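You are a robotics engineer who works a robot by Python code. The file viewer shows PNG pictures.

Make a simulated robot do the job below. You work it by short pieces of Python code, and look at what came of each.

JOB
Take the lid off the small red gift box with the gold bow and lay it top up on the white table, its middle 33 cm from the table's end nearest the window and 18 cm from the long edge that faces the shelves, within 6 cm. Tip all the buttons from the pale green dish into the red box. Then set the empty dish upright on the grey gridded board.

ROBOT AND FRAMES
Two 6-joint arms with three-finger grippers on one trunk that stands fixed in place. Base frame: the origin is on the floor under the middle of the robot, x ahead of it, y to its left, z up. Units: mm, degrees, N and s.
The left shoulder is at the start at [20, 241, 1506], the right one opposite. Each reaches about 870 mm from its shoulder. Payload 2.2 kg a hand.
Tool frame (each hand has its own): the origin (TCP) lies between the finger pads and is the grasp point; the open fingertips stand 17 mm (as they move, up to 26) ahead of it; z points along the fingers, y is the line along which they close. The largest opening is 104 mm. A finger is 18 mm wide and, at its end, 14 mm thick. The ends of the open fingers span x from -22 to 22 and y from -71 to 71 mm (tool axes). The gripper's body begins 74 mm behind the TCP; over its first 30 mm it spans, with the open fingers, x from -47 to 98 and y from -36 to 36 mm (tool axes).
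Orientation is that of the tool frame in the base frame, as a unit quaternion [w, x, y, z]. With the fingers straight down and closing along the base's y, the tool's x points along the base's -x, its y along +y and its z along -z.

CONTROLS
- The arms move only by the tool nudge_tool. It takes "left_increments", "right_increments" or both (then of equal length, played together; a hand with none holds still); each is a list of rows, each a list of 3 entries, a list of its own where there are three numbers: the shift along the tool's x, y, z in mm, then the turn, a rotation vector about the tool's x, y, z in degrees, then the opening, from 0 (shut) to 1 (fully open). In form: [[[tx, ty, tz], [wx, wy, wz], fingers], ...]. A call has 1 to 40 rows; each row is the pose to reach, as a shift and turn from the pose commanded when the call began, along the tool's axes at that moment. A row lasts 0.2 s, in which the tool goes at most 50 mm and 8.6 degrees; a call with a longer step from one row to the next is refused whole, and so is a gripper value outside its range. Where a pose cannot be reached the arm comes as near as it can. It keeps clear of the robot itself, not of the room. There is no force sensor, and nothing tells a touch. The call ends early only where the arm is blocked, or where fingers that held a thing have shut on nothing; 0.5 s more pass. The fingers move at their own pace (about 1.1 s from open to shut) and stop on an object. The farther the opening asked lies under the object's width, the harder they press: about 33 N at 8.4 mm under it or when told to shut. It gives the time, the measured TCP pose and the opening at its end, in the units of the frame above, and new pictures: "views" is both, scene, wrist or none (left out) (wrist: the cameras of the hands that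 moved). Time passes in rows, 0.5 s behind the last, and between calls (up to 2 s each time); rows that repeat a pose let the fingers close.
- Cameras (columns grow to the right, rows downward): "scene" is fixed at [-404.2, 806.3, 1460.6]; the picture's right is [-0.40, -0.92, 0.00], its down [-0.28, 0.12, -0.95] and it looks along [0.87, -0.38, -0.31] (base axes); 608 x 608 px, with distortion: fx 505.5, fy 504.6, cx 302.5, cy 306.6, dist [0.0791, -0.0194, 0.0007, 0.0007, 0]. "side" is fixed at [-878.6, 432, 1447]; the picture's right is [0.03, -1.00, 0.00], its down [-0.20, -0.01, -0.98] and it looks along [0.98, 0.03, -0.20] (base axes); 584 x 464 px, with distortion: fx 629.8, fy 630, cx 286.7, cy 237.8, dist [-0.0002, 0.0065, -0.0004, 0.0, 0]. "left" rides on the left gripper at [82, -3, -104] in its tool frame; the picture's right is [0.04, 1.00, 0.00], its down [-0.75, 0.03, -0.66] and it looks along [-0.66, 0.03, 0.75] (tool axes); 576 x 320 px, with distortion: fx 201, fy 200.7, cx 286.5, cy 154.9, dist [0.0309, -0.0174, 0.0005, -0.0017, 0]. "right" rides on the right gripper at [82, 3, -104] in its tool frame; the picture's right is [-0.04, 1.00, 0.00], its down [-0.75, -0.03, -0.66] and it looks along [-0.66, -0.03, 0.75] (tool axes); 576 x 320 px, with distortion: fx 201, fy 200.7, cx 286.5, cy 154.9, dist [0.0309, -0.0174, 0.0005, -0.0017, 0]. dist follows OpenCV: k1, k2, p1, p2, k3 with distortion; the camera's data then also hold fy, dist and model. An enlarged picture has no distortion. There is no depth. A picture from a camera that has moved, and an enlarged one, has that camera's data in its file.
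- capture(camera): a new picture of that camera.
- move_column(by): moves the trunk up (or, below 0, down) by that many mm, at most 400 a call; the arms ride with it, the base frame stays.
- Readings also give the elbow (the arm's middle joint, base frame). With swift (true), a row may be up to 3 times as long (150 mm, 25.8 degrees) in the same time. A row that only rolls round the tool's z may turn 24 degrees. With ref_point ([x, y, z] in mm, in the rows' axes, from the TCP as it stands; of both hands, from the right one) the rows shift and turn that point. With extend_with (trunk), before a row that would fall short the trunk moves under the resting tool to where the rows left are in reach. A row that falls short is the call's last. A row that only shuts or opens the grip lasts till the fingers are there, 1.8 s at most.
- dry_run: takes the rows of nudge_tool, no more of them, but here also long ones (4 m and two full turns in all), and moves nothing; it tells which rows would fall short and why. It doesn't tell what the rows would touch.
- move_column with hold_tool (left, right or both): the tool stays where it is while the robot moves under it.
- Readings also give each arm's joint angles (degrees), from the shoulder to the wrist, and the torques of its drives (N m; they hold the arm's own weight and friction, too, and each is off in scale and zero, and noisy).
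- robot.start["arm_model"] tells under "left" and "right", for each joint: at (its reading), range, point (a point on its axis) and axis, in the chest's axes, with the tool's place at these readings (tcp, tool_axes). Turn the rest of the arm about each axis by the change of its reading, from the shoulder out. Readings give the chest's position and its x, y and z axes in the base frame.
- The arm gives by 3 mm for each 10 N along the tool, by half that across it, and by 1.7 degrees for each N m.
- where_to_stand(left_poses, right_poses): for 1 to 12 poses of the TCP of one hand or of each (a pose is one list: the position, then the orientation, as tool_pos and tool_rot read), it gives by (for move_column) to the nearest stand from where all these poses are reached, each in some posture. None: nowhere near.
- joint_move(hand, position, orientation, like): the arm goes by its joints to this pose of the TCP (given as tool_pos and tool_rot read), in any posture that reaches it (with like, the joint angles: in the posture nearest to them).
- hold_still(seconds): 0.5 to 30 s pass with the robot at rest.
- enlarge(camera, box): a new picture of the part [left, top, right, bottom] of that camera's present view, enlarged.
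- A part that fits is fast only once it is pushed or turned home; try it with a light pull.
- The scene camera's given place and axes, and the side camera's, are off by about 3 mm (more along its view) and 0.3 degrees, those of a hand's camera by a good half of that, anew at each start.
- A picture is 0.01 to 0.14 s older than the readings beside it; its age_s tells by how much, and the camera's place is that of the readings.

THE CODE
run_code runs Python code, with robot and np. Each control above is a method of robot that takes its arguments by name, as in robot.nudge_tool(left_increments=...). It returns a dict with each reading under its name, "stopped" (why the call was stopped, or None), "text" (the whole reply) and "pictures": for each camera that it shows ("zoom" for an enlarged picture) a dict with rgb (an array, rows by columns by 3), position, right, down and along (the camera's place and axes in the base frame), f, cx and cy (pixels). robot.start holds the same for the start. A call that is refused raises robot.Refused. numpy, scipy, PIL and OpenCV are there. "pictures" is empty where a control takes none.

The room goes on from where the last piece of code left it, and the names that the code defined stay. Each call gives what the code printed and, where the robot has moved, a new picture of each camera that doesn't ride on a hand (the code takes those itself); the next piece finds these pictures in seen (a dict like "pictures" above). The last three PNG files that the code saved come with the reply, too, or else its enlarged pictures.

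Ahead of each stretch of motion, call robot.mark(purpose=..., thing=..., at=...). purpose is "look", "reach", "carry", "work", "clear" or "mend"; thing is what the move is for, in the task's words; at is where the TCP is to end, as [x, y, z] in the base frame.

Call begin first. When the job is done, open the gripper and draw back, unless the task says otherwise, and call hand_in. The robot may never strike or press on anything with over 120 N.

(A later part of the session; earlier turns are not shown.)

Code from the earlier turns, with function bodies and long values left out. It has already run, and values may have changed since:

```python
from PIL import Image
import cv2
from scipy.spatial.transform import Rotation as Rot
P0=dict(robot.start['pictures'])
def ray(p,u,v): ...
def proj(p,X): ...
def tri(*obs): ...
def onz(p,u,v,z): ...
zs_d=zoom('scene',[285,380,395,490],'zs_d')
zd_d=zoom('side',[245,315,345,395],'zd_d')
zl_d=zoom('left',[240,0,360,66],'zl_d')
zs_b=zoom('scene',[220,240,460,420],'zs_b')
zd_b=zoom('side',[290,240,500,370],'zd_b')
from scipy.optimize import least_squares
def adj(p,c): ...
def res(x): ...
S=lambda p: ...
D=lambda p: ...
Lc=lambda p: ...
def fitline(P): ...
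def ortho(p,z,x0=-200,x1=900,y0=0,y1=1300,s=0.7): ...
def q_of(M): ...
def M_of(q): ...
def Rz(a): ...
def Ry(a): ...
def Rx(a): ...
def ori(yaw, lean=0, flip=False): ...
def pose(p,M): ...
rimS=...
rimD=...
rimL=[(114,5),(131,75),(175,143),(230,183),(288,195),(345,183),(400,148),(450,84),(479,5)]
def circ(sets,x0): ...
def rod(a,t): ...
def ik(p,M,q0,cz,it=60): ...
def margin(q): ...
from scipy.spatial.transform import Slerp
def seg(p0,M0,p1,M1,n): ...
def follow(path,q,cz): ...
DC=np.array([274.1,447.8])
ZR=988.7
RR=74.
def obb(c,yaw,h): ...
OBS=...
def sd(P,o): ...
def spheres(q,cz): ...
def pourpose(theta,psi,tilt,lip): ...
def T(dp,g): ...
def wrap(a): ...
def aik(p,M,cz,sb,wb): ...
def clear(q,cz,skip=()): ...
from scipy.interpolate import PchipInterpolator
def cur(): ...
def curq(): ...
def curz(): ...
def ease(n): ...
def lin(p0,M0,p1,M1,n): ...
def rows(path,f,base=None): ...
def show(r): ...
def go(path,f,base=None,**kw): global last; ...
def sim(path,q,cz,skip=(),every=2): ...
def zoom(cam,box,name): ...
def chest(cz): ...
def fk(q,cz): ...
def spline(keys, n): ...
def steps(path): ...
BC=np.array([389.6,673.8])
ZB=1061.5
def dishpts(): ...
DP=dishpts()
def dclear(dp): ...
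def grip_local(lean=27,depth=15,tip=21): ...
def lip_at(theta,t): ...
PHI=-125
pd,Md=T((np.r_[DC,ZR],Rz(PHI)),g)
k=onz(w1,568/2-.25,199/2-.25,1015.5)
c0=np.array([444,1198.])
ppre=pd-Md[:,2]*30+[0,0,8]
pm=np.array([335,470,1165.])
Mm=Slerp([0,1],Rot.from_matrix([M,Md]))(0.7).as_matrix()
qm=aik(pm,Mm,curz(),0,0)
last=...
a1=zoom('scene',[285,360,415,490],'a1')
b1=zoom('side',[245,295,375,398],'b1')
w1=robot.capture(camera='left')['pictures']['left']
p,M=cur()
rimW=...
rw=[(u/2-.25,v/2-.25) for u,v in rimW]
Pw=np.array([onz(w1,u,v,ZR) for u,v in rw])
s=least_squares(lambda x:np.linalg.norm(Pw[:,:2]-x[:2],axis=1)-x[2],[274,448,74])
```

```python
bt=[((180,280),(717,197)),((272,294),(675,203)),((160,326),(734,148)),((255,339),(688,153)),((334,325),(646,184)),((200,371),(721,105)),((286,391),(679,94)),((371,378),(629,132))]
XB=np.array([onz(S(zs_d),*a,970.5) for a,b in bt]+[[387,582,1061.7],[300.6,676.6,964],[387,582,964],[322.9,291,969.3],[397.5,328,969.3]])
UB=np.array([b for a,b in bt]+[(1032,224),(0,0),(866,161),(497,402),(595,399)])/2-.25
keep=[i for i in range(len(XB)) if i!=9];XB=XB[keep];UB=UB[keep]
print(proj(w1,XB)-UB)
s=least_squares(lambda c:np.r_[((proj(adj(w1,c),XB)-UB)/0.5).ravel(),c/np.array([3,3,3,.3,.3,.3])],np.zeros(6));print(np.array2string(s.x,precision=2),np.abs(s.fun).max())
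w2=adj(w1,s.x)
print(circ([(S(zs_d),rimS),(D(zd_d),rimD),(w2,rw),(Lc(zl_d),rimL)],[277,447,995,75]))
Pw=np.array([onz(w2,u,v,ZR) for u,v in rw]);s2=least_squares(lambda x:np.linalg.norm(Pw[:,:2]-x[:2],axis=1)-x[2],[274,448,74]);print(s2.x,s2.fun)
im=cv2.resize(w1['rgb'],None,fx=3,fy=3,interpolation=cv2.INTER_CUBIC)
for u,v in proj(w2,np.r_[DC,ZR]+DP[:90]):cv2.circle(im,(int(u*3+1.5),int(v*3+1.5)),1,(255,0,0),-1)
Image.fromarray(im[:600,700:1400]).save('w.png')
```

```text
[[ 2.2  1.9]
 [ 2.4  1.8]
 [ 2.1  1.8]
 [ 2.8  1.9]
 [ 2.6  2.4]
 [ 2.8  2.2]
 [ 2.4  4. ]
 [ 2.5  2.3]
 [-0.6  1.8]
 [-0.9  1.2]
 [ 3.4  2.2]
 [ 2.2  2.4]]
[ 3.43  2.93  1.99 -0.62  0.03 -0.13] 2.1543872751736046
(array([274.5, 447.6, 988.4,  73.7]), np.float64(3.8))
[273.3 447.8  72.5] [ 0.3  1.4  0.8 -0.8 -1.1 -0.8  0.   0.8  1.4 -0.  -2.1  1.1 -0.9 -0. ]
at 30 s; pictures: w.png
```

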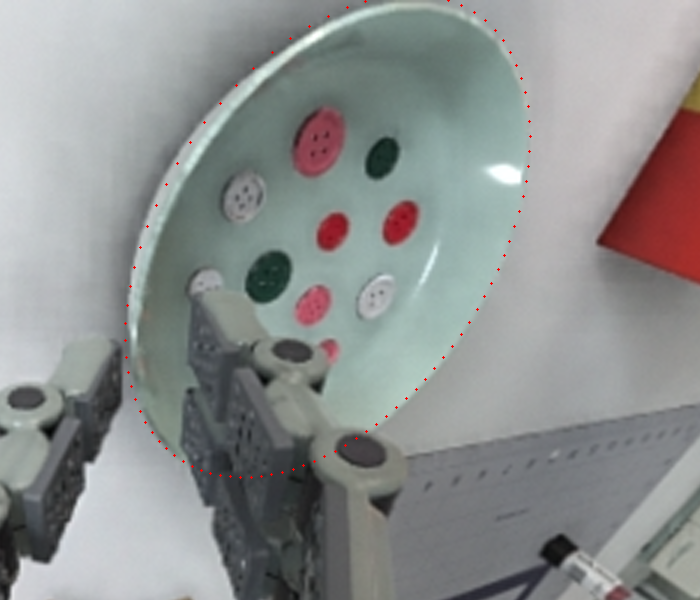

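```python
pd2=pd-Md[:,2]*6.0;print(pd2)
robot.mark(purpose='reach',thing='pale green dish',at=[float(a) for a in pd2])
p,M=cur()
path=spline([(0,p,M),(0.45,pd2-Md[:,2]*18+[0,0,1],Md),(1,pd2,Md)],6)+[(pd2,Md)]
go(path,[0.16]*6+[0])
a1=zoom('scene',[285,360,415,490],'a1')
a2=zoom('scene',[345,405,415,475],'a2')
w1=robot.capture(camera='left')['pictures']['left'];Image.fromarray(w1['rgb']).resize((1152,640),Image.LANCZOS).save('w.png')
```

```text
[230.3 385.2 999.4]
stopped None
time 32.1
left_tool_pos [231.4, 384.3, 1000.0]
left_tool_rot [0.076, 0.291, 0.928, 0.221]
left_gripper_width 8.5
left_joint angles [-34.7, 21.3, 0.0, 126.3, -7.7, -79.1, -19.8]
left_joint torques [0.63, 4.98, 0.14, 7.78, -0.73, 0.03, 0.02]
chest position [0.5, 0.0, 1499.6]
right_tool_pos [507.6, -240.4, 1079.9]
at 32 s; pictures: scene, side, a1.png, a2.png, w.png
```

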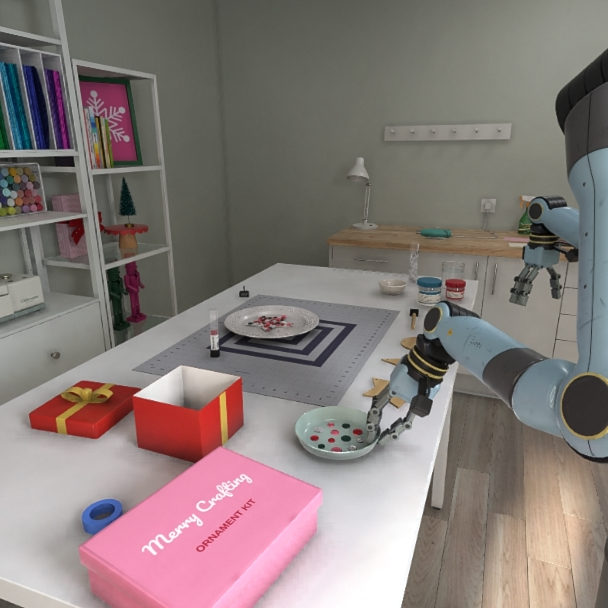

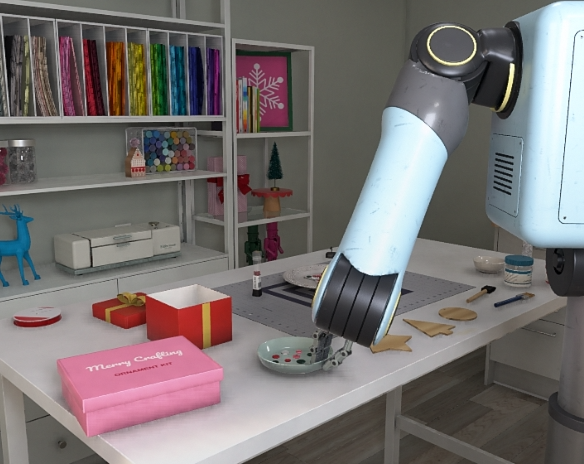

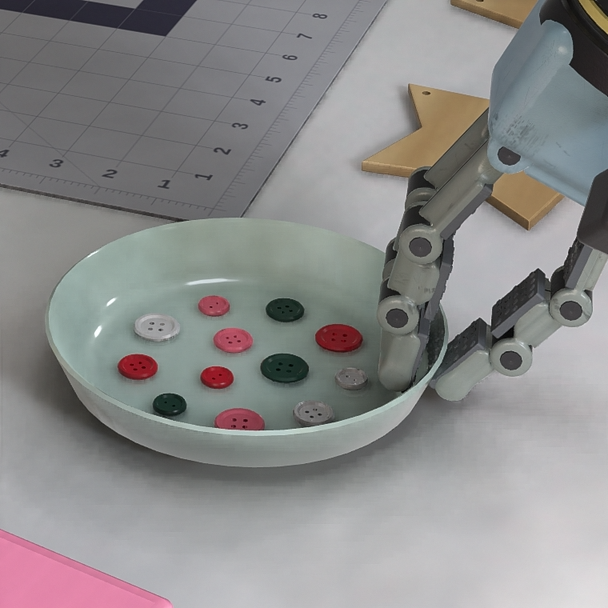

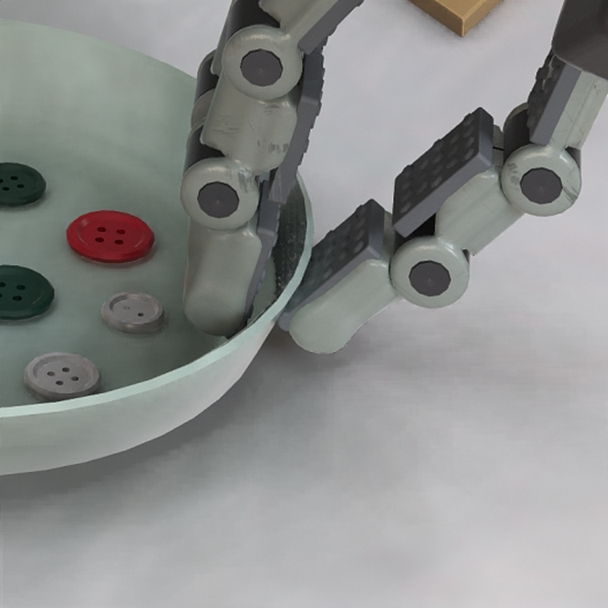

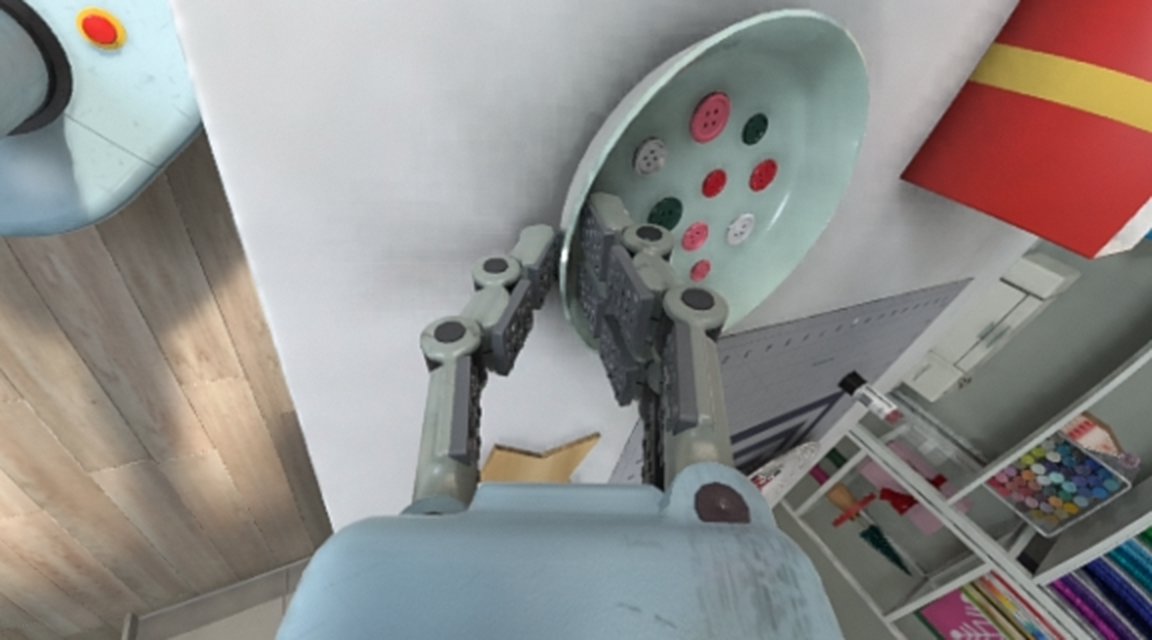

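```python
p,M=cur();G1=(p.copy(),M.copy());wg=w1
robot.mark(purpose='carry',thing='pale green dish',at=[440.,600.,1115.])
go(lin(p,M,p+[4,0,40],M,7),0)
a1=zoom('scene',[285,350,415,480],'a1')
b1=zoom('side',[245,295,375,398],'b1')
w1=robot.capture(camera='left')['pictures']['left'];Image.fromarray(w1['rgb']).resize((1152,640),Image.LANCZOS).save('w.png')
```

```text
stopped None
time 33.8
left_tool_pos [236.2, 383.1, 1037.9]
left_tool_rot [0.075, 0.29, 0.928, 0.22]
left_gripper_width 8.5
left_joint angles [-34.0, 25.5, 0.0, 132.8, -4.4, -86.6, -18.1]
left_joint torques [2.25, 5.24, 0.12, 7.78, -0.99, 0.02, 0.05]
chest position [0.6, 0.2, 1499.6]
right_tool_pos [507.7, -240.2, 1079.9]
at 34 s; pictures: scene, side, a1.png, b1.png, w.png
```

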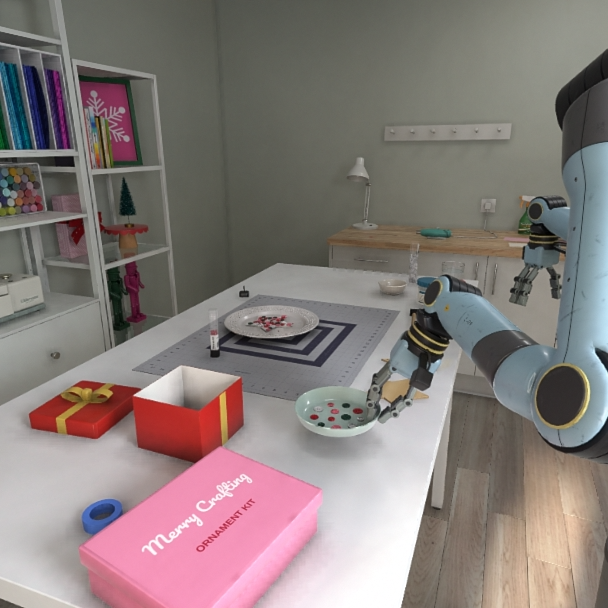

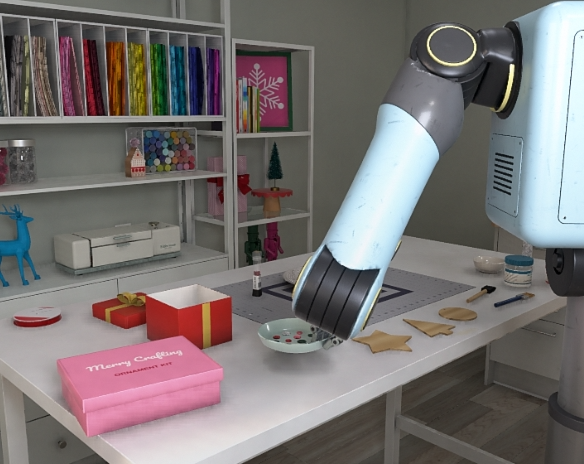

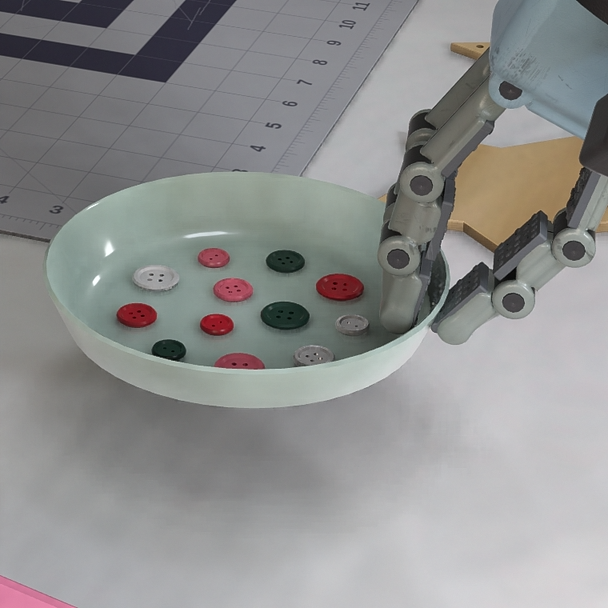

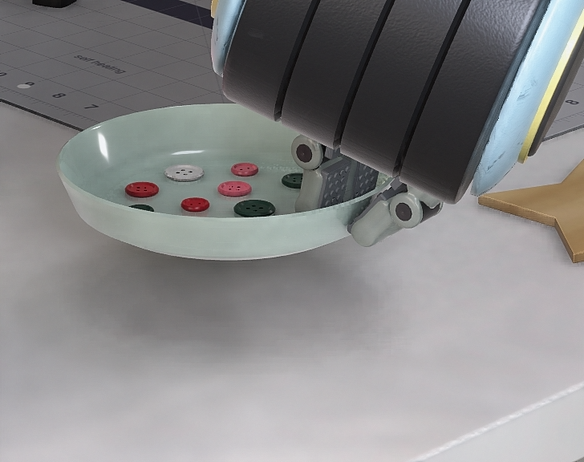

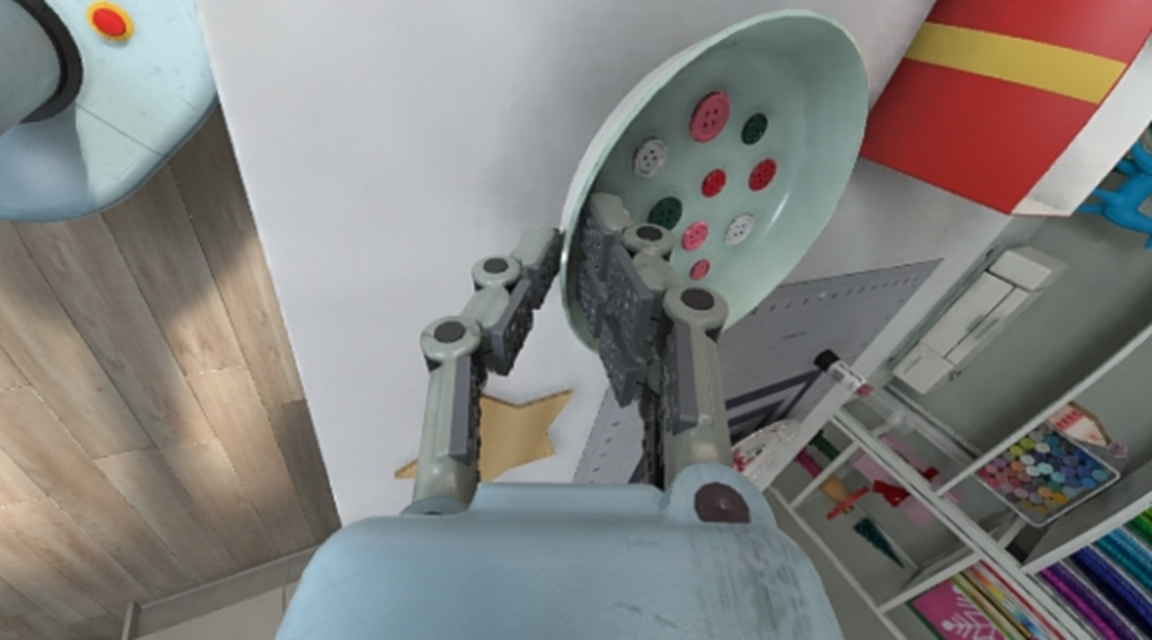

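```python
def fitdish(sets,c0,R0):
    def f(x):
        n=Rot.from_rotvec(R0@[x[3],x[4],0]).apply(R0[:,2]);r=[]
        for p,pts in sets:
            for u,v in pts:
                o,d=ray(p,u,v);X=o+d*((x[:3]-o)@n)/(d@n);r.append(np.linalg.norm(X-x[:3])-RR)
        return r
    s=least_squares(f,np.r_[c0,0,0]);return s.x[:3],Rot.from_rotvec(R0@[s.x[3],s.x[4],0]).as_matrix()@R0,np.abs(s.fun).max()
rs=[(44,262),(60,224),(105,195),(170,176),(240,172),(310,179),(375,197),(452,278),(435,312),(390,345),(330,365),(260,373),(190,366),(120,345),(68,310)]
rd=[(57,160),(75,135),(120,116),(170,106),(220,103),(65,180),(110,203),(170,215),(235,219),(300,214),(345,203)]
c,Rd,e=fitdish([(S(a1),rs),(D(b1),rd)],np.r_[DC,ZR+40],Rz(PHI));print(c,np.array2string(Rd[:,2],precision=3),e)
for a,b in (((156,277),(184,172)),((213,257),(245,169)),((233,289),(235,188)),((136,314),(142,188)),((216,323),(195,203)),((285,314),(255,207))):print(tri((S(a1),*a),(D(b1),*b)))
p,M=cur();g=(Rd.T@(p-c),Rd.T@M);print(g[0])
TH,PSI=-153,103
def dspline(keys,n): return spline(keys,n)
d0=pourpose(TH,PSI,0,lip_at(TH,0));print(d0[0])
dcar=spline([(0,c,Rd),(0.42,[335,510,1102],Rz(PHI+30)),(0.7,[392,605,1110],Rz(PHI+54)),(1,d0[0],d0[1])],18)
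print([round(dclear(d)) for d in dcar])
pcar=[T(d,g) for d in dcar];print(steps(pcar))
q=sim(pcar,curq(),curz())
ts=np.arange(5,121,5)
dpo=[pourpose(TH,PSI,t,lip_at(TH,t)) for t in ts];print([round(dclear(d)) for d in dpo])
q=sim([T(d,g) for d in dpo],q,curz())
print(robot.dry_run(left_increments=rows(pcar+[T(d,g) for d in dpo[1::2]],0))['text'])
```

```text
[ 279.9  445.5 1028.4] [0.008 0.003 1.   ] 1.4762180434173757
(array([ 314.3,  465.4, 1009. ]), [0.2, 0.2])
(array([ 320.4,  438.4, 1008.5]), [0.1, 0.1])
(array([ 295.1,  442.5, 1008.9]), [0.0, 0.0])
(array([ 293.2,  483.2, 1008.9]), [0.1, 0.1])
(array([ 275.2,  459.5, 1009.3]), [0.1, 0.1])
(array([ 270.4,  433.7, 1009.6]), [0.0, 0.0])
[76.2 -0.   9. ]
[ 424.3  691.5 1103.5]
[99, 96, 91, 83, 72, 61, 48, 33, 19, 22, 24, 24, 23, 22, 20, 19, 18, 17]
(np.float64(42.19257974794407), np.float64(7.113462669018236))
0 [ 237.7  383.  1040.2] [-33.4  25.  132.7  -4.6 -87.2 -18.1] 0.0 11 (64, 'cam')
2 [ 249.3  384.4 1056.6] [-29.2  24.4 133.5  -4.6 -93.6 -16. ] 0.0 10 (54, 'cam')
4 [ 272.8  394.3 1081.7] [ -21.2   25.2  132.8   -3.1 -103.6  -11.2] 0.0 11 (38, 'cam')
6 [ 307.2  417.4 1104.5] [ -10.7   27.9  127.6    0.4 -112.3   -4.1] 0.0 3 (18, 'cam')
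8 [ 353.   456.4 1114.5] [   1.1   30.2  115.5    3.2 -115.     3.1] 7.0 0 (12, 'cam')
10 [ 407.   519.7 1118.8] [  14.7   32.4   95.4    4.4 -114.9    8.3] 0.0 0 (14, 'cam')
12 [ 441.1  570.8 1118.2] [  25.9   32.7   76.5    2.2 -110.8   11.1] 0.0 4 (23, 'cam')
14 [ 462.4  609.  1115.5] [  36.    32.5   58.9   -1.  -105.3   13.1] 0.0 10 (36, 'cam')
16 [ 472.1  630.2 1112.9] [  43.1   32.3   46.2   -3.7 -100.6   14.6] 0.0 14 (43, 'cam')
17 [ 473.3  633.1 1112.5] [ 44.3  32.2  44.1  -4.1 -99.7  14.8] 0.0 15 (44, 'cam')
[18, 18, 18, 16, 14, 12, 11, 10, 9, 9, 9, 10, 11, 12, 13, 13, 13, 14, 14, 14, 14, 14, 14, 14]
0 [ 478.8  635.9 1116.8] [ 40.8  33.1  50.5  -2.2 -98.7  17.6] 0.0 16 (47, 'cam')
2 [ 486.3  639.7 1123.8] [ 34.   35.1  61.5   0.8 -95.3  24. ] 0.0 20 (55, 'cam')
4 [ 490.1  641.7 1127.3] [ 27.1  37.   70.6   2.3 -90.1  31.5] 0.0 25 (66, 'cam')
6 [ 487.4  640.3 1130.7] [ 19.4  39.1  79.5   2.2 -84.3  40.3] 0.0 31 (77, 'cam')
8 [ 480.5  636.8 1134.3] [ 11.5  41.1  87.1  -0.6 -78.2  50.4] 0.0 37 (84, 'box')
10 [ 471.2  632.  1137.2] [  4.2  42.3  92.9  -6.9 -72.   61.6] 0.0 43 (72, 'box')
12 [ 460.2  626.4 1140.8] [ -2.3  42.3  96.8 -16.4 -66.7  73.5] 0.0 47 (63, 'box')
14 [ 447.9  620.1 1143. ] [ -7.4  40.9  98.6 -29.1 -62.2  86.1] 0.0 45 (57, 'box')
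16 [ 435.1  613.6 1143.2] [-11.   38.   98.  -44.3 -58.7  99.5] 0.0 46 (53, 'box')
18 [ 422.4  607.1 1141.5] [-12.8  34.3  95.  -61.1 -56.9 114.3] 0.0 49 (51, 'box')
20 [ 410.2  600.9 1137.6] [-12.8  30.4  89.7 -78.4 -57.6 130.2] 0.0 42 (45, 'box')
22 [ 398.8  595.1 1131.5] [-11.   26.7  82.  -94.3 -61.6 146.1] 0.0 26 (35, 'table')
23 [ 393.6  592.5 1127.9] [  -9.4   25.1   77.3 -101.2  -64.8  153.7] 0.0 18 (26, 'table')
left hand would fall short: row 9, 10 (row 9: joint 5 at its end (1 is at the shoulder); short by 23.0 mm and 5.0 degrees; another posture of the arm reaches the last pose; with extend_with the robot looks for a place from which the rows are in reach)
at 34 s; pictures: scene, side
```

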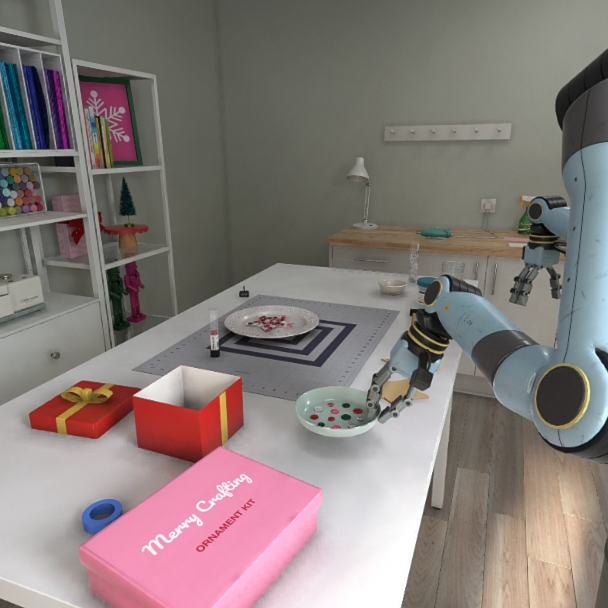

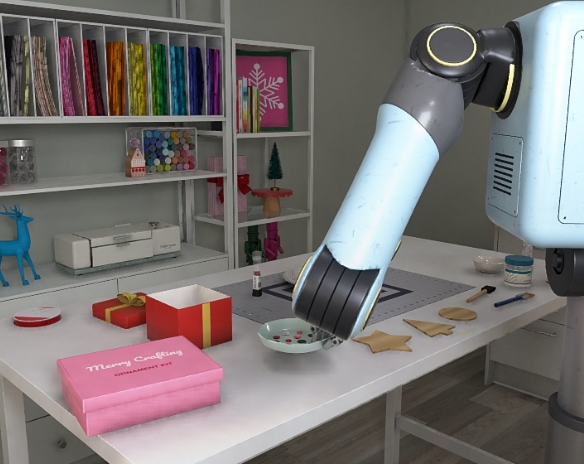

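```python
def lip_at(theta,t):
    u=np.array([np.cos(np.radians(theta)),np.sin(np.radians(theta))])
    back=PchipInterpolator([0,15,30,60,90,120],[-38,-15,2,12,17,22])(t);h=PchipInterpolator([0,15,30,45,60,90,120],[42,30,15,4,-5,-10,-8])(t)
    return np.r_[BC-back*u,ZB+h]
def dpath(keys,n):
    # keys: s, centre xyz, grip azimuth, tilt
    K=np.array(keys,float);I=PchipInterpolator(K[:,0],K[:,1:]);o=[]
    for t in ease(n)*K[-1,0]:
        v=I(t);o.append((v[:3],Rz(v[3]-PSI)@Ry(v[4])@Rz(PSI)))
    return o
d0=pourpose(TH,PSI,8,lip_at(TH,8))
dcar=dpath([(0,*c,PHI,0),(0.33,332,505,1098,PHI+4,0),(0.6,388,612,1106,PHI+30,0),(1,*d0[0],TH+PSI,8)],24)
print([round(dclear(d)) for d in dcar])
pcar=[T(d,g) for d in dcar];print(steps(pcar))
q=sim(pcar,curq(),curz())
ts=np.arange(10,121,5)
dpo=[pourpose(TH,PSI,t,lip_at(TH,t)) for t in ts];print([round(dclear(d)) for d in dpo])
print(robot.dry_run(left_increments=rows(pcar+[T(d,g) for d in dpo[::2]],0))['text'])
```

```text
[99, 97, 93, 88, 80, 71, 61, 51, 38, 23, 16, 18, 19, 20, 20, 20, 21, 20, 20, 20, 19, 19, 18, 18]
(np.float64(34.274754065032774), np.float64(7.481424658340901))
0 [ 236.8  383.4 1038.9] [-34.1  25.2 132.7  -4.9 -85.9 -18.1] 0.0 11 (66, 'cam')
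2 [ 242.   386.6 1050.4] [-33.1  27.5 133.9  -3.  -88.2 -16.9] 0.0 10 (62, 'cam')
4 [ 252.5  395.3 1069.9] [-31.   33.  135.4   1.6 -91.7 -13.5] 0.0 9 (56, 'cam')
6 [ 268.6  412.  1091.4] [-28.1  41.4 135.7   8.9 -94.4  -7.4] 0.0 8 (50, 'cam')
8 [ 289.9  436.5 1106.2] [-24.6  49.8 133.1  16.8 -94.3  -1.7] 0.0 11 (50, 'cam')
10 [ 324.1  475.2 1111.6] [-16.4  51.2 124.8  21.3 -96.1   0.2] 0.0 19 (47, 'cam')
12 [ 369.6  524.4 1114.6] [  -2.2   45.6  110.1   18.9 -102.1   -0.2] 0.0 13 (38, 'cam')
14 [ 405.   558.7 1115.8] [   9.7   40.6   96.3   13.3 -105.2    1.1] 0.0 10 (33, 'cam')
16 [ 434.9  588.4 1116.9] [  19.7   37.6   82.7    8.5 -104.7    5.3] 0.0 10 (35, 'cam')
18 [ 457.7  612.  1117.9] [  28.1   35.7   70.5    4.4 -102.4   10.7] 0.0 13 (39, 'cam')
20 [ 472.4  627.8 1118.6] [  34.4   34.5   60.8    1.1 -100.    15.9] 0.0 15 (44, 'cam')
22 [ 479.5  635.7 1119. ] [ 37.9  33.9  55.2  -0.7 -98.3  19.1] 0.0 17 (48, 'cam')
23 [ 480.4  636.7 1119. ] [ 38.4  33.8  54.5  -1.  -98.1  19.5] 0.0 17 (49, 'cam')
[18, 18, 16, 14, 12, 11, 10, 10, 9, 8, 9, 10, 11, 13, 13, 13, 13, 13, 13, 13, 14, 14, 14]
every row is in reach
at 34 s; pictures: scene, side
```

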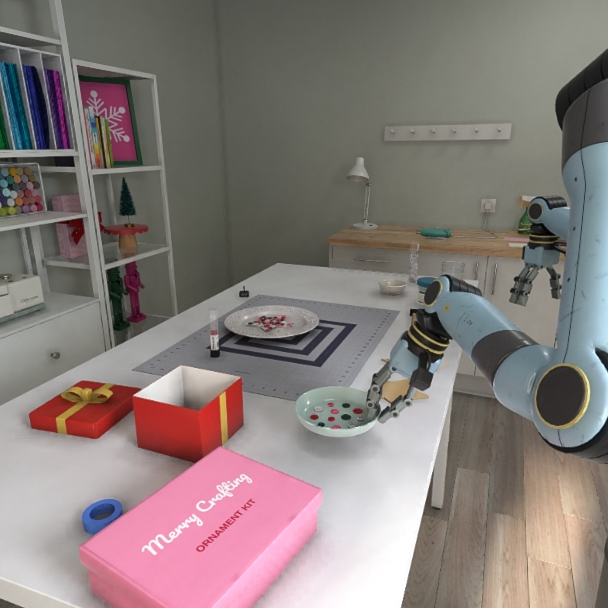

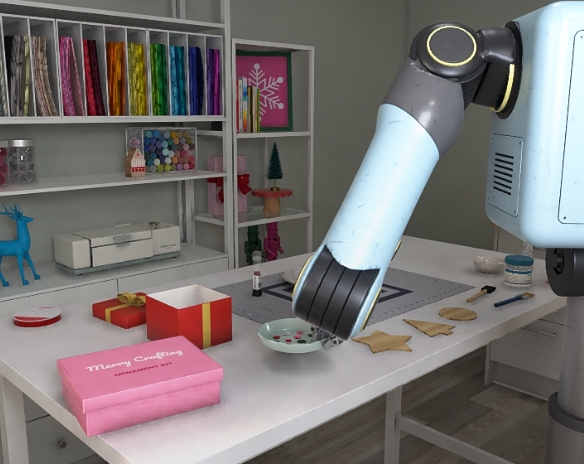

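```python
dcar=dpath([(0,*c,PHI,0),(0.33,333,505,1101,PHI+4,0),(0.6,388,612,1108,PHI+30,0),(1,*d0[0],TH+PSI,8)],24)
pcar=[T(d,g) for d in dcar]
t=robot.dry_run(left_increments=rows(pcar,0))['text'];print(t)
if t.startswith('every'):
    robot.mark(purpose='carry',thing='pale green dish',at=[float(a) for a in pcar[-1][0]])
    go(pcar,0)
def dishpose():
    p,M=cur();Rd=M@g[1].T;return p-Rd@g[0],Rd
def over(p,name):
    c,Rd=dishpose();im=p['rgb'].copy()
    for u,v in proj(p,c+DP[:90:2]@Rd.T):cv2.circle(im,(int(u+.5),int(v+.5)),1,(0,0,255),-1)
    Image.fromarray(im).save(name+'.png')
def look():
    global a1,b1,w1
    a1=zoom('scene',[100,280,280,460],'a1');over(S(a1),'a1')
    b1=zoom('side',[115,210,285,345],'b1');over(D(b1),'b1')
    w1=robot.capture(camera='left')['pictures']['left'];Image.fromarray(w1['rgb']).resize((1152,640),Image.LANCZOS).save('w.png')
look()
```

```text
every row is in reach
stopped None
time 39.1
left_tool_pos [481.5, 637.2, 1118.8]
left_tool_rot [-0.004, -0.35, 0.907, 0.233]
left_gripper_width 8.5
left_joint angles [38.3, 33.7, 0.0, 54.7, -1.2, -98.1, 19.5]
left_joint torques [18.98, 11.36, 0.14, 7.65, -0.94, -0.34, 0.07]
chest position [1.1, 0.3, 1499.6]
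right_tool_pos [508.0, -240.2, 1079.8]
at 39 s; pictures: scene, side, a1.png, b1.png, w.png
```

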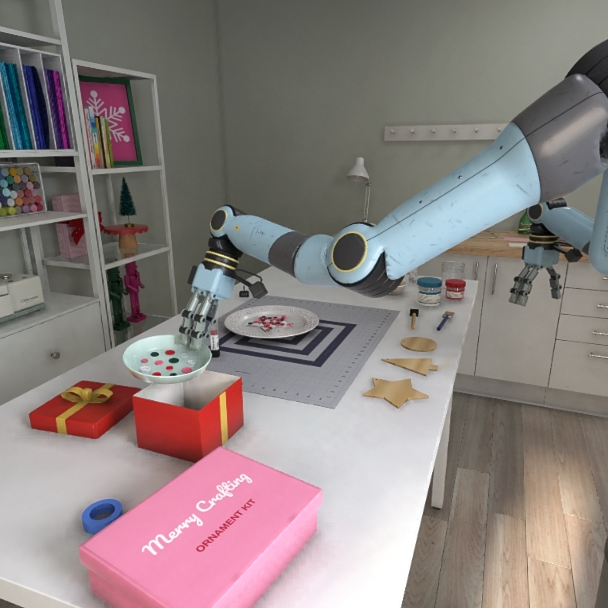

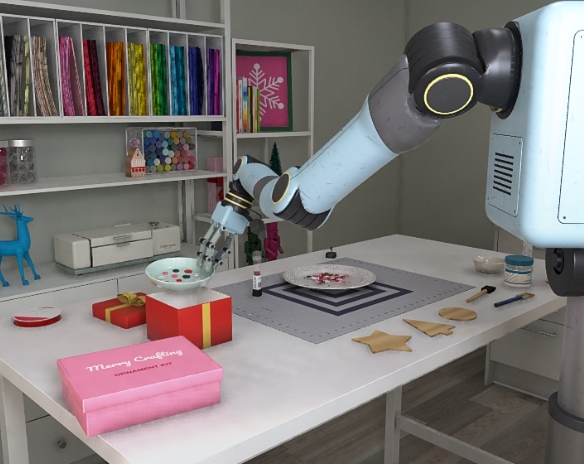

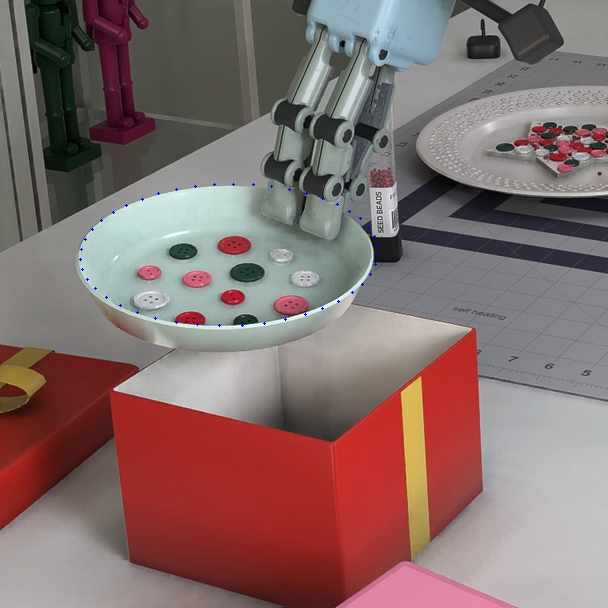

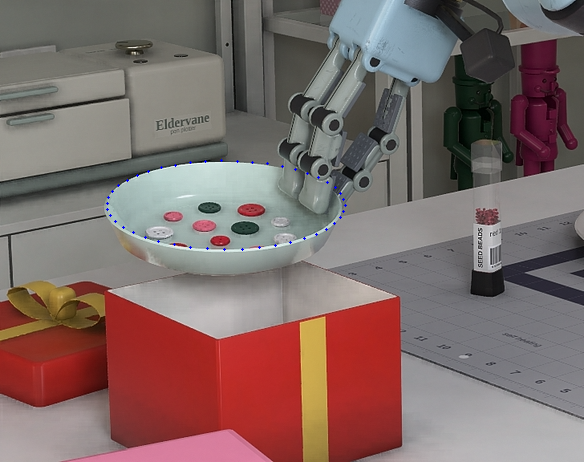

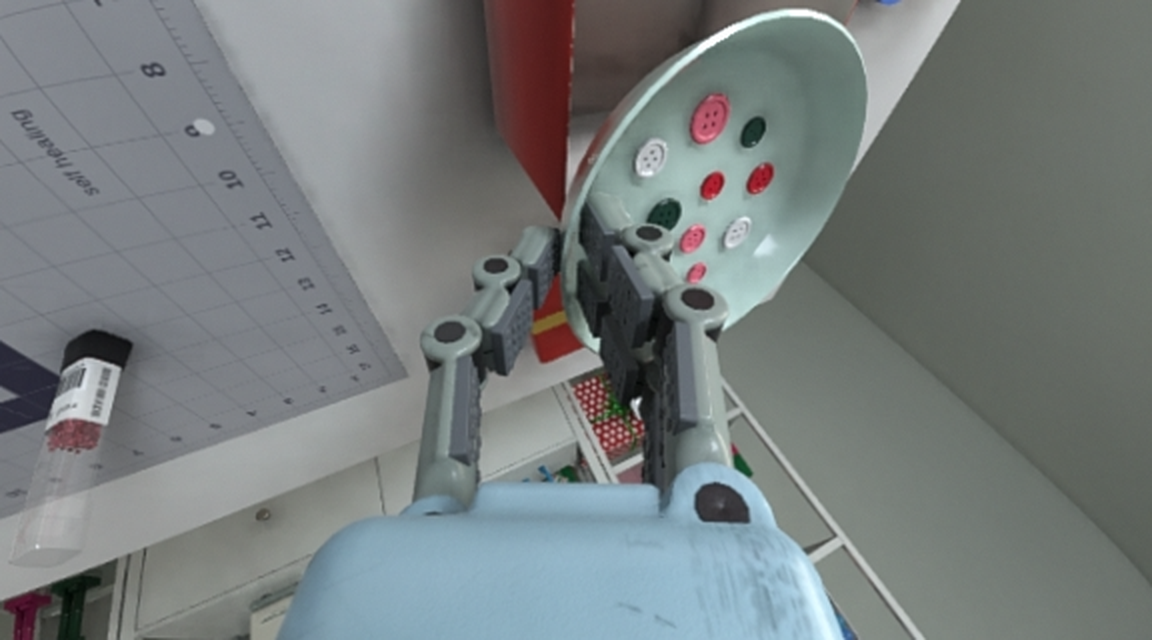

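```python
def tiltpath(t0,t1,n):
    s=np.linspace(0,1,n+1)[1:];s=0.6*s+0.4*s*s*(3-2*s)
    return [T(pourpose(TH,PSI,t,lip_at(TH,t)+[0,0,1.5]),g) for t in t0+(t1-t0)*s]
path=tiltpath(8,62,20);print(steps(path))
robot.mark(purpose='work',thing='buttons from the pale green dish into the red box',at=[float(a) for a in path[-1][0]])
go(path,0);look()
```

```text
(np.float64(3.120386412116953), np.float64(3.234600000000009))
stopped None
time 43.5
left_tool_pos [465.0, 628.2, 1141.5]
left_tool_rot [0.43, -0.406, 0.765, 0.253]
left_gripper_width 8.5
left_joint angles [0.2, 42.5, 0.0, 95.7, -12.7, -68.8, 68.8]
left_joint torques [12.76, 15.29, 0.05, 6.43, -1.52, 0.36, -0.05]
chest position [0.7, 0.4, 1499.6]
right_tool_pos [507.7, -240.1, 1079.9]
at 43 s; pictures: scene, side, a1.png, b1.png, w.png
```

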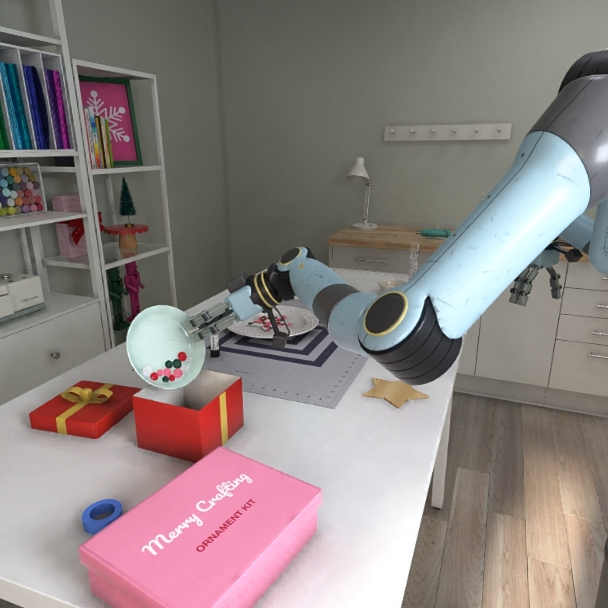

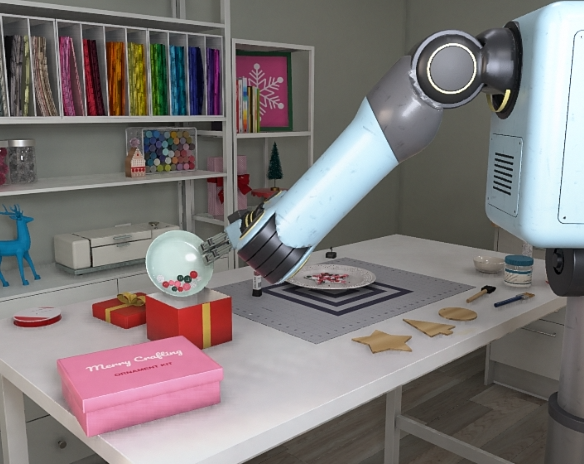

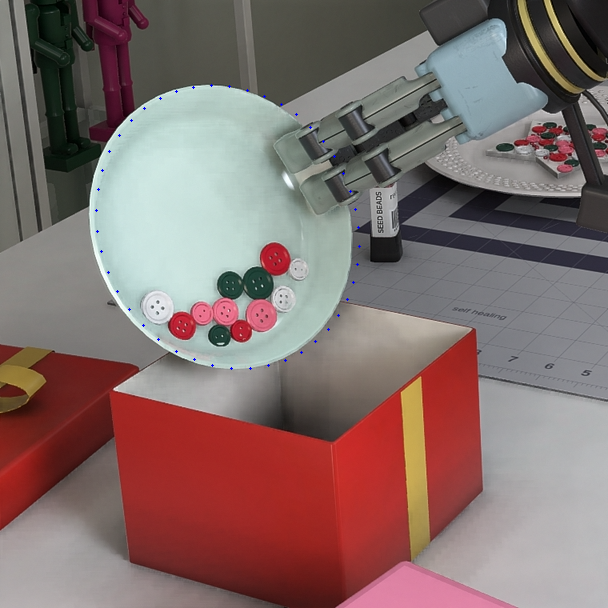

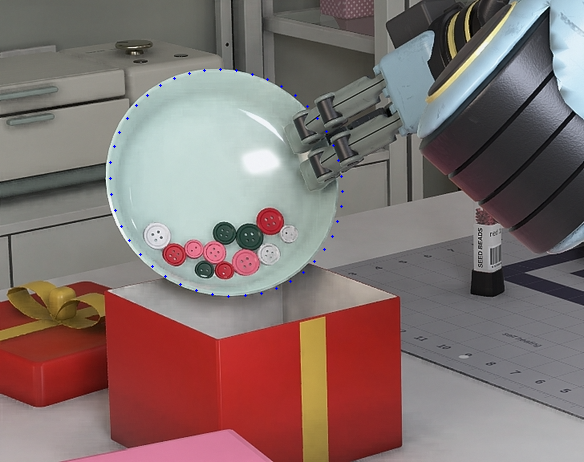

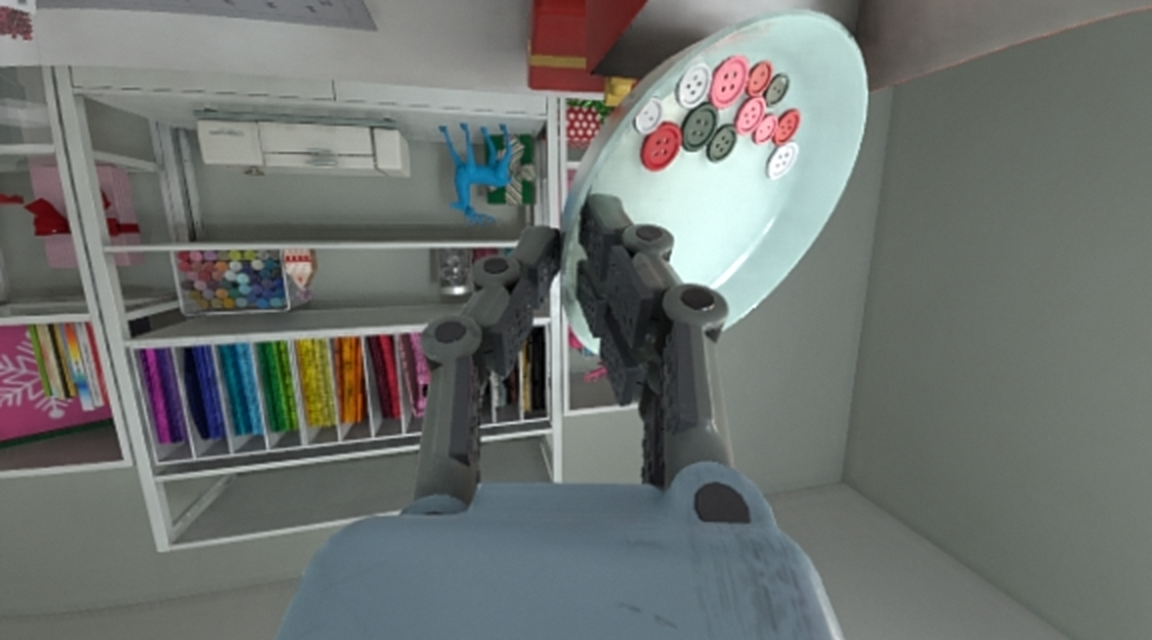

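```python
c,Rd=dishpose()
rs=[(89,205),(100,150),(140,104),(205,84),(265,96),(353,255),(340,305),(300,351),(240,370),(175,357),(120,308),(96,255)]
rd=[(106,182),(120,125),(160,85),(220,69),(275,81),(338,218),(315,261),(275,288),(222,297),(165,280),(122,238)]
c2,R2,e=fitdish([(S(a1),rs),(D(b1),rd)],c,Rd);print(c,c2,np.array2string(Rd[:,2],precision=3),np.array2string(R2[:,2],precision=3),e)
Bl=[]
for a,b in (((157,306),(157,235)),((299,269),(289,233)),((275,258),(270,220)),((219,335),(204,269))):
    X,e=tri((S(a1),*a),(D(b1),*b));Bl.append(Rd.T@(X-c));print(X,Bl[-1],'box frame',Rz(43.5).T@(X-np.r_[BC,ZB]))
for t in (85,95,105):
    dp=pourpose(TH,PSI,t,lip_at(TH,t));print(t,[Rz(43.5).T@(dp[0]+dp[1]@b-np.r_[BC,ZB]) for b in Bl],dclear((dp[0]+c2-c,dp[1])))
for t in (100,110,120):
    q=aik(*T(pourpose(TH,PSI,t,lip_at(TH,t)),g),curz(),0,0);C,r=spheres(q,curz());print(t,fk(q,curz())[2][[2,4]],C[-1],{k:round((sd(C,o)-r).min()) for k,o in OBS.items()})
```

```text
[ 431.1  694.3 1122.4] [ 434.4  696.6 1121.3] [-0.782 -0.4    0.478] [-0.813 -0.363  0.456] 2.0600882162574976
[ 417.6  737.5 1090.3] [-48.9 -14.1 -22.1] box frame [64.2 26.9 28.8]
[ 450.7  660.3 1083.3] [ 30.9 -41.3 -20.4] box frame [ 35.  -51.9  21.8]
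[ 451.1  672.4 1091.7] [ 22.8 -29.  -21.6] box frame [ 43.6 -43.3  30.2]
[ 418.1  708.8 1068.4] [-29.3 -44.4 -21.4] box frame [44.8  5.8  6.9]
85 [array([53.3, 30.6, 37.3]), array([ 27.3, -49.1,  29. ]), array([ 32.2, -39.5,  39. ]), array([43.3,  6.6, 12.3])] 11.834189199235066
95 [array([46.7, 32.6, 41. ]), array([ 22. , -47.6,  32.4]), array([ 25.3, -37.5,  42.6]), array([40.8,  7.3, 15.9])] 12.074142372668085
105 [array([39.5, 34.7, 43.6]), array([ 16.3, -45.9,  35. ]), array([ 17.9, -35.3,  45. ]), array([37.8,  8.2, 19.1])] 12.208712401683622
100 [[ -13.4  424.6 1209.9]
 [ 293.2  434.4 1125.3]] [ 374.3  505.3 1053.5] {'table': 61, 'box': 47, 'pink': 128, 'tube': 293, 'plate': 288, 'lid': 262, 'tape': 278}
110 [[ -11.2  404.9 1198.1]
 [ 286.1  430.7 1087.7]] [ 376.9  506.6 1035. ] {'table': 43, 'box': 39, 'pink': 122, 'tube': 296, 'plate': 283, 'lid': 265, 'tape': 271}
120 [[   1.7  387.  1188.1]
 [ 285.   430.2 1049.7]] [ 382.4  509.4 1017.8] {'table': 26, 'box': 34, 'pink': 120, 'tube': 290, 'plate': 279, 'lid': 260, 'tape': 265}
at 43 s; pictures: none, as the robot has not moved
```

```python
_lip=lip_at
SHF=Rz(43.5)@[-8,4,-3]
def lip_at(theta,t):
    s=np.clip((t-62)/16,0,1);return _lip(theta,t)+SHF*s*s*(3-2*s)
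print([round(dclear((lambda dp:(dp[0]+c2-c,dp[1]))(pourpose(TH,PSI,t,lip_at(TH,t)+[0,0,1.5])))) for t in range(62,120,5)])
path=tiltpath(62,108,23);path+=[path[-1]]*2
robot.mark(purpose='work',thing='buttons from the pale green dish into the red box',at=[float(a) for a in path[-1][0]])
go(path,0);look()
```

```text
[7, 9, 12, 14, 14, 14, 14, 14, 14, 14, 14, 14]
stopped None
time 48.6
left_tool_pos [398.9, 597.8, 1136.3]
left_tool_rot [0.738, -0.386, 0.505, 0.226]
left_gripper_width 8.5
left_joint angles [-13.8, 29.5, 0.0, 88.7, -83.3, -59.2, 135.3]
left_joint torques [8.26, 11.53, 0.12, 7.67, -1.53, -0.97, -0.04]
chest position [0.8, 0.3, 1499.6]
right_tool_pos [507.8, -240.2, 1079.9]
at 49 s; pictures: scene, side, a1.png, b1.png, w.png
```

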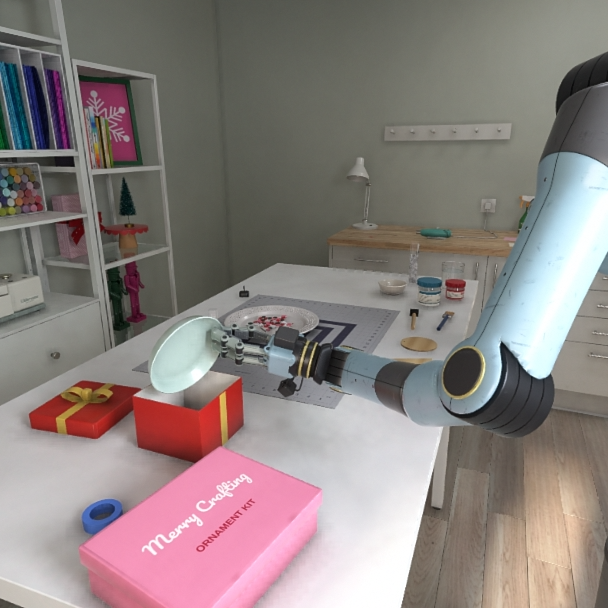

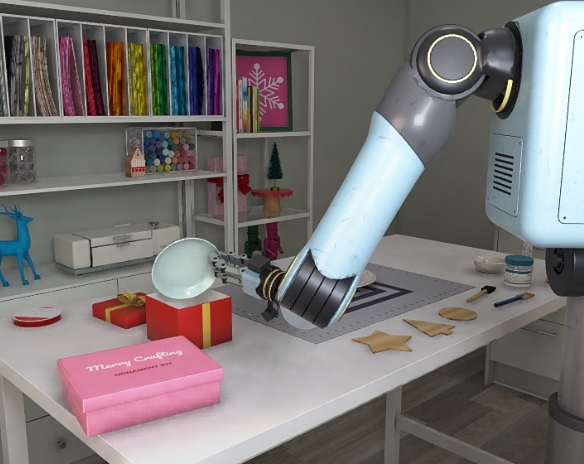

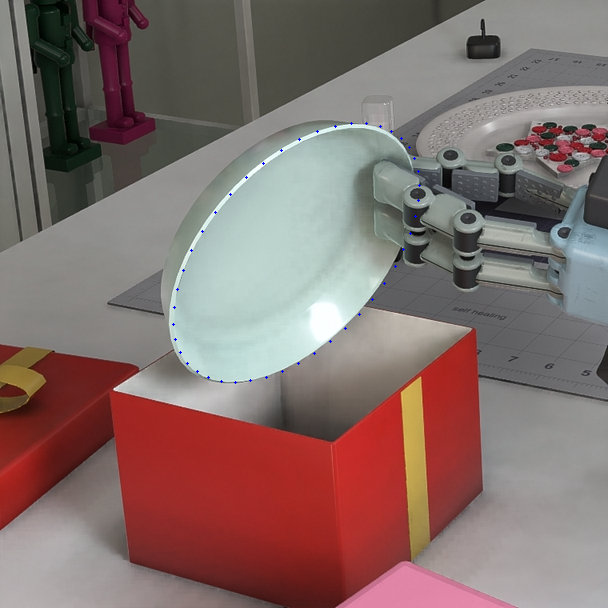

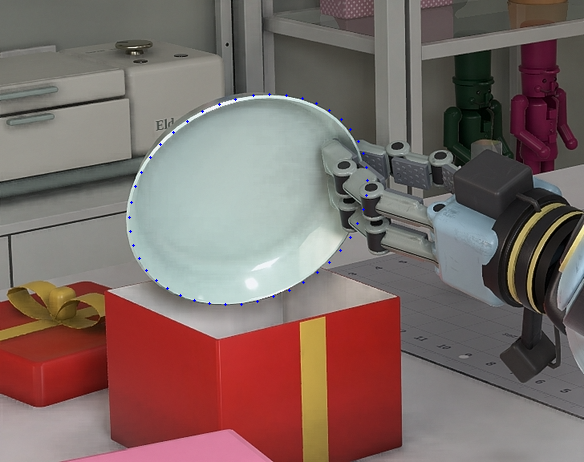

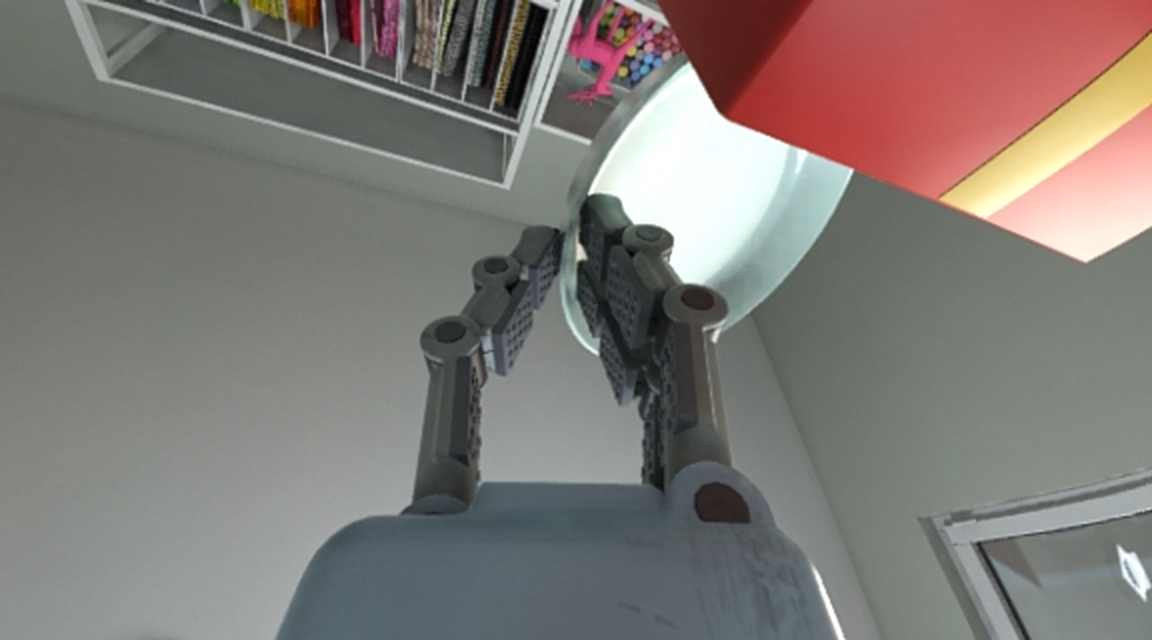

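```python
o,d=ray(w1,540,290);print('window dir',np.array2string(d,precision=2))
print('plate',circ([(S(zs_b),[(10,285),(50,254),(135,241),(220,254),(252,281),(215,311),(130,324),(45,313)]),(D(zd_b),[(110,118),(200,130),(239,154),(200,178),(115,187),(20,175)]),(Lc(P0['left']),[(230,184),(265,161),(300,184),(265,207)])],[800,335,985,120]))
print('board corner',onz(Lc(zl_d),186,235,966.7))
c,Rd=dishpose();print(c)
PD=np.array([532,400,991.4]);AZ=-112
dret=dpath([(0,*c,TH+PSI,108),(0.25,420,655,1143,-56,76),(0.52,478,555,1125,-80,38),(0.78,522,435,1062,-104,8),(1,*(PD+[0,0,12]),AZ,0)],26)
print([round(dclear(d)) for d in dret],[round((d[0]+DP@d[1].T)[:,2].min()) for d in dret])
pret=[T(d,g) for d in dret];print(steps(pret));sim(pret,curq(),curz())
print(robot.dry_run(left_increments=rows(pret+[T((PD,Rz(AZ)),g)],0))['text'])
z=zoom('scene',[0,330,300,608],'z1');z=zoom('side',[0,260,260,464],'z2')
```

```text
window dir [-0.69  0.63  0.36]
plate (array([842. , 360.5, 987.4, 131.8]), np.float64(3.09))
board corner [371.3 403.6 966.7]
[ 377.4  670.2 1122.9]
[16, 18, 18, 18, 19, 18, 18, 17, 16, 14, 12, 17, 27, 42, 63, 87, 109, 125, 135, 143, 150, 154, 157, 158, 158, 159] [1053, 1054, 1056, 1059, 1061, 1064, 1067, 1070, 1072, 1074, 1073, 1071, 1069, 1066, 1060, 1051, 1041, 1030, 1021, 1012, 1003, 995, 989, 983, 980, 979]
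(np.float64(33.935589602068376), np.float64(10.137337009381623))
0 [ 399.5  597.8 1137.1] [-14.   29.8  89.5 -82.1 -59.  134.1] 0.0 38 (48, 'box')
2 [ 405.2  597.8 1142.6] [-14.6  31.5  92.9 -74.9 -58.2 127.1] 0.0 45 (54, 'box')
4 [ 415.4  596.  1151.2] [-15.1  34.8  98.6 -61.5 -57.9 114.5] 0.0 45 (63, 'box')
6 [ 429.5  590.7 1159. ] [-14.6  39.5 104.3 -43.3 -59.6  98.7] 0.0 40 (77, 'box')
8 [ 447.1  580.  1161.8] [-11.3  43.6 107.8 -23.2 -63.4  80.8] 0.0 36 (89, 'cam')
10 [ 464.8  542.5 1156.7] [ -5.6  43.3 110.1  -4.4 -69.5  57.5] 0.0 34 (89, 'cam')
12 [ 479.8  489.1 1145. ] [  2.9  35.5 109.6   4.8 -80.7  31.1] 0.0 34 (77, 'cam')
14 [ 492.1  433.3 1123.1] [ 11.   22.8 104.9   0.2 -92.    7.3] 0.0 23 (54, 'cam')
16 [ 500.4  379.6 1089.9] [ 15.5  10.3  97.6 -11.8 -96.  -11.2] 0.0 19 (49, 'cam')
18 [ 502.8  352.7 1062. ] [ 16.5   4.4  92.  -18.8 -94.3 -18.9] 0.0 21 (54, 'cam')
20 [ 503.7  337.8 1039.4] [ 16.8   1.4  87.5 -22.9 -91.8 -22.3] 0.0 23 (59, 'cam')
22 [ 503.7  331.  1022.7] [ 16.7   0.1  84.5 -24.7 -89.5 -23.3] 0.0 23 (63, 'cam')
24 [ 503.5  329.4 1013.6] [ 16.5  -0.1  83.1 -25.  -88.  -23.3] 0.0 23 (65, 'cam')
25 [ 503.4  329.3 1012.4] [ 16.5  -0.1  82.9 -25.  -87.8 -23.2] 0.0 23 (65, 'cam')
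every row is in reach
at 49 s; pictures: scene, side, z1.png, z2.png
```

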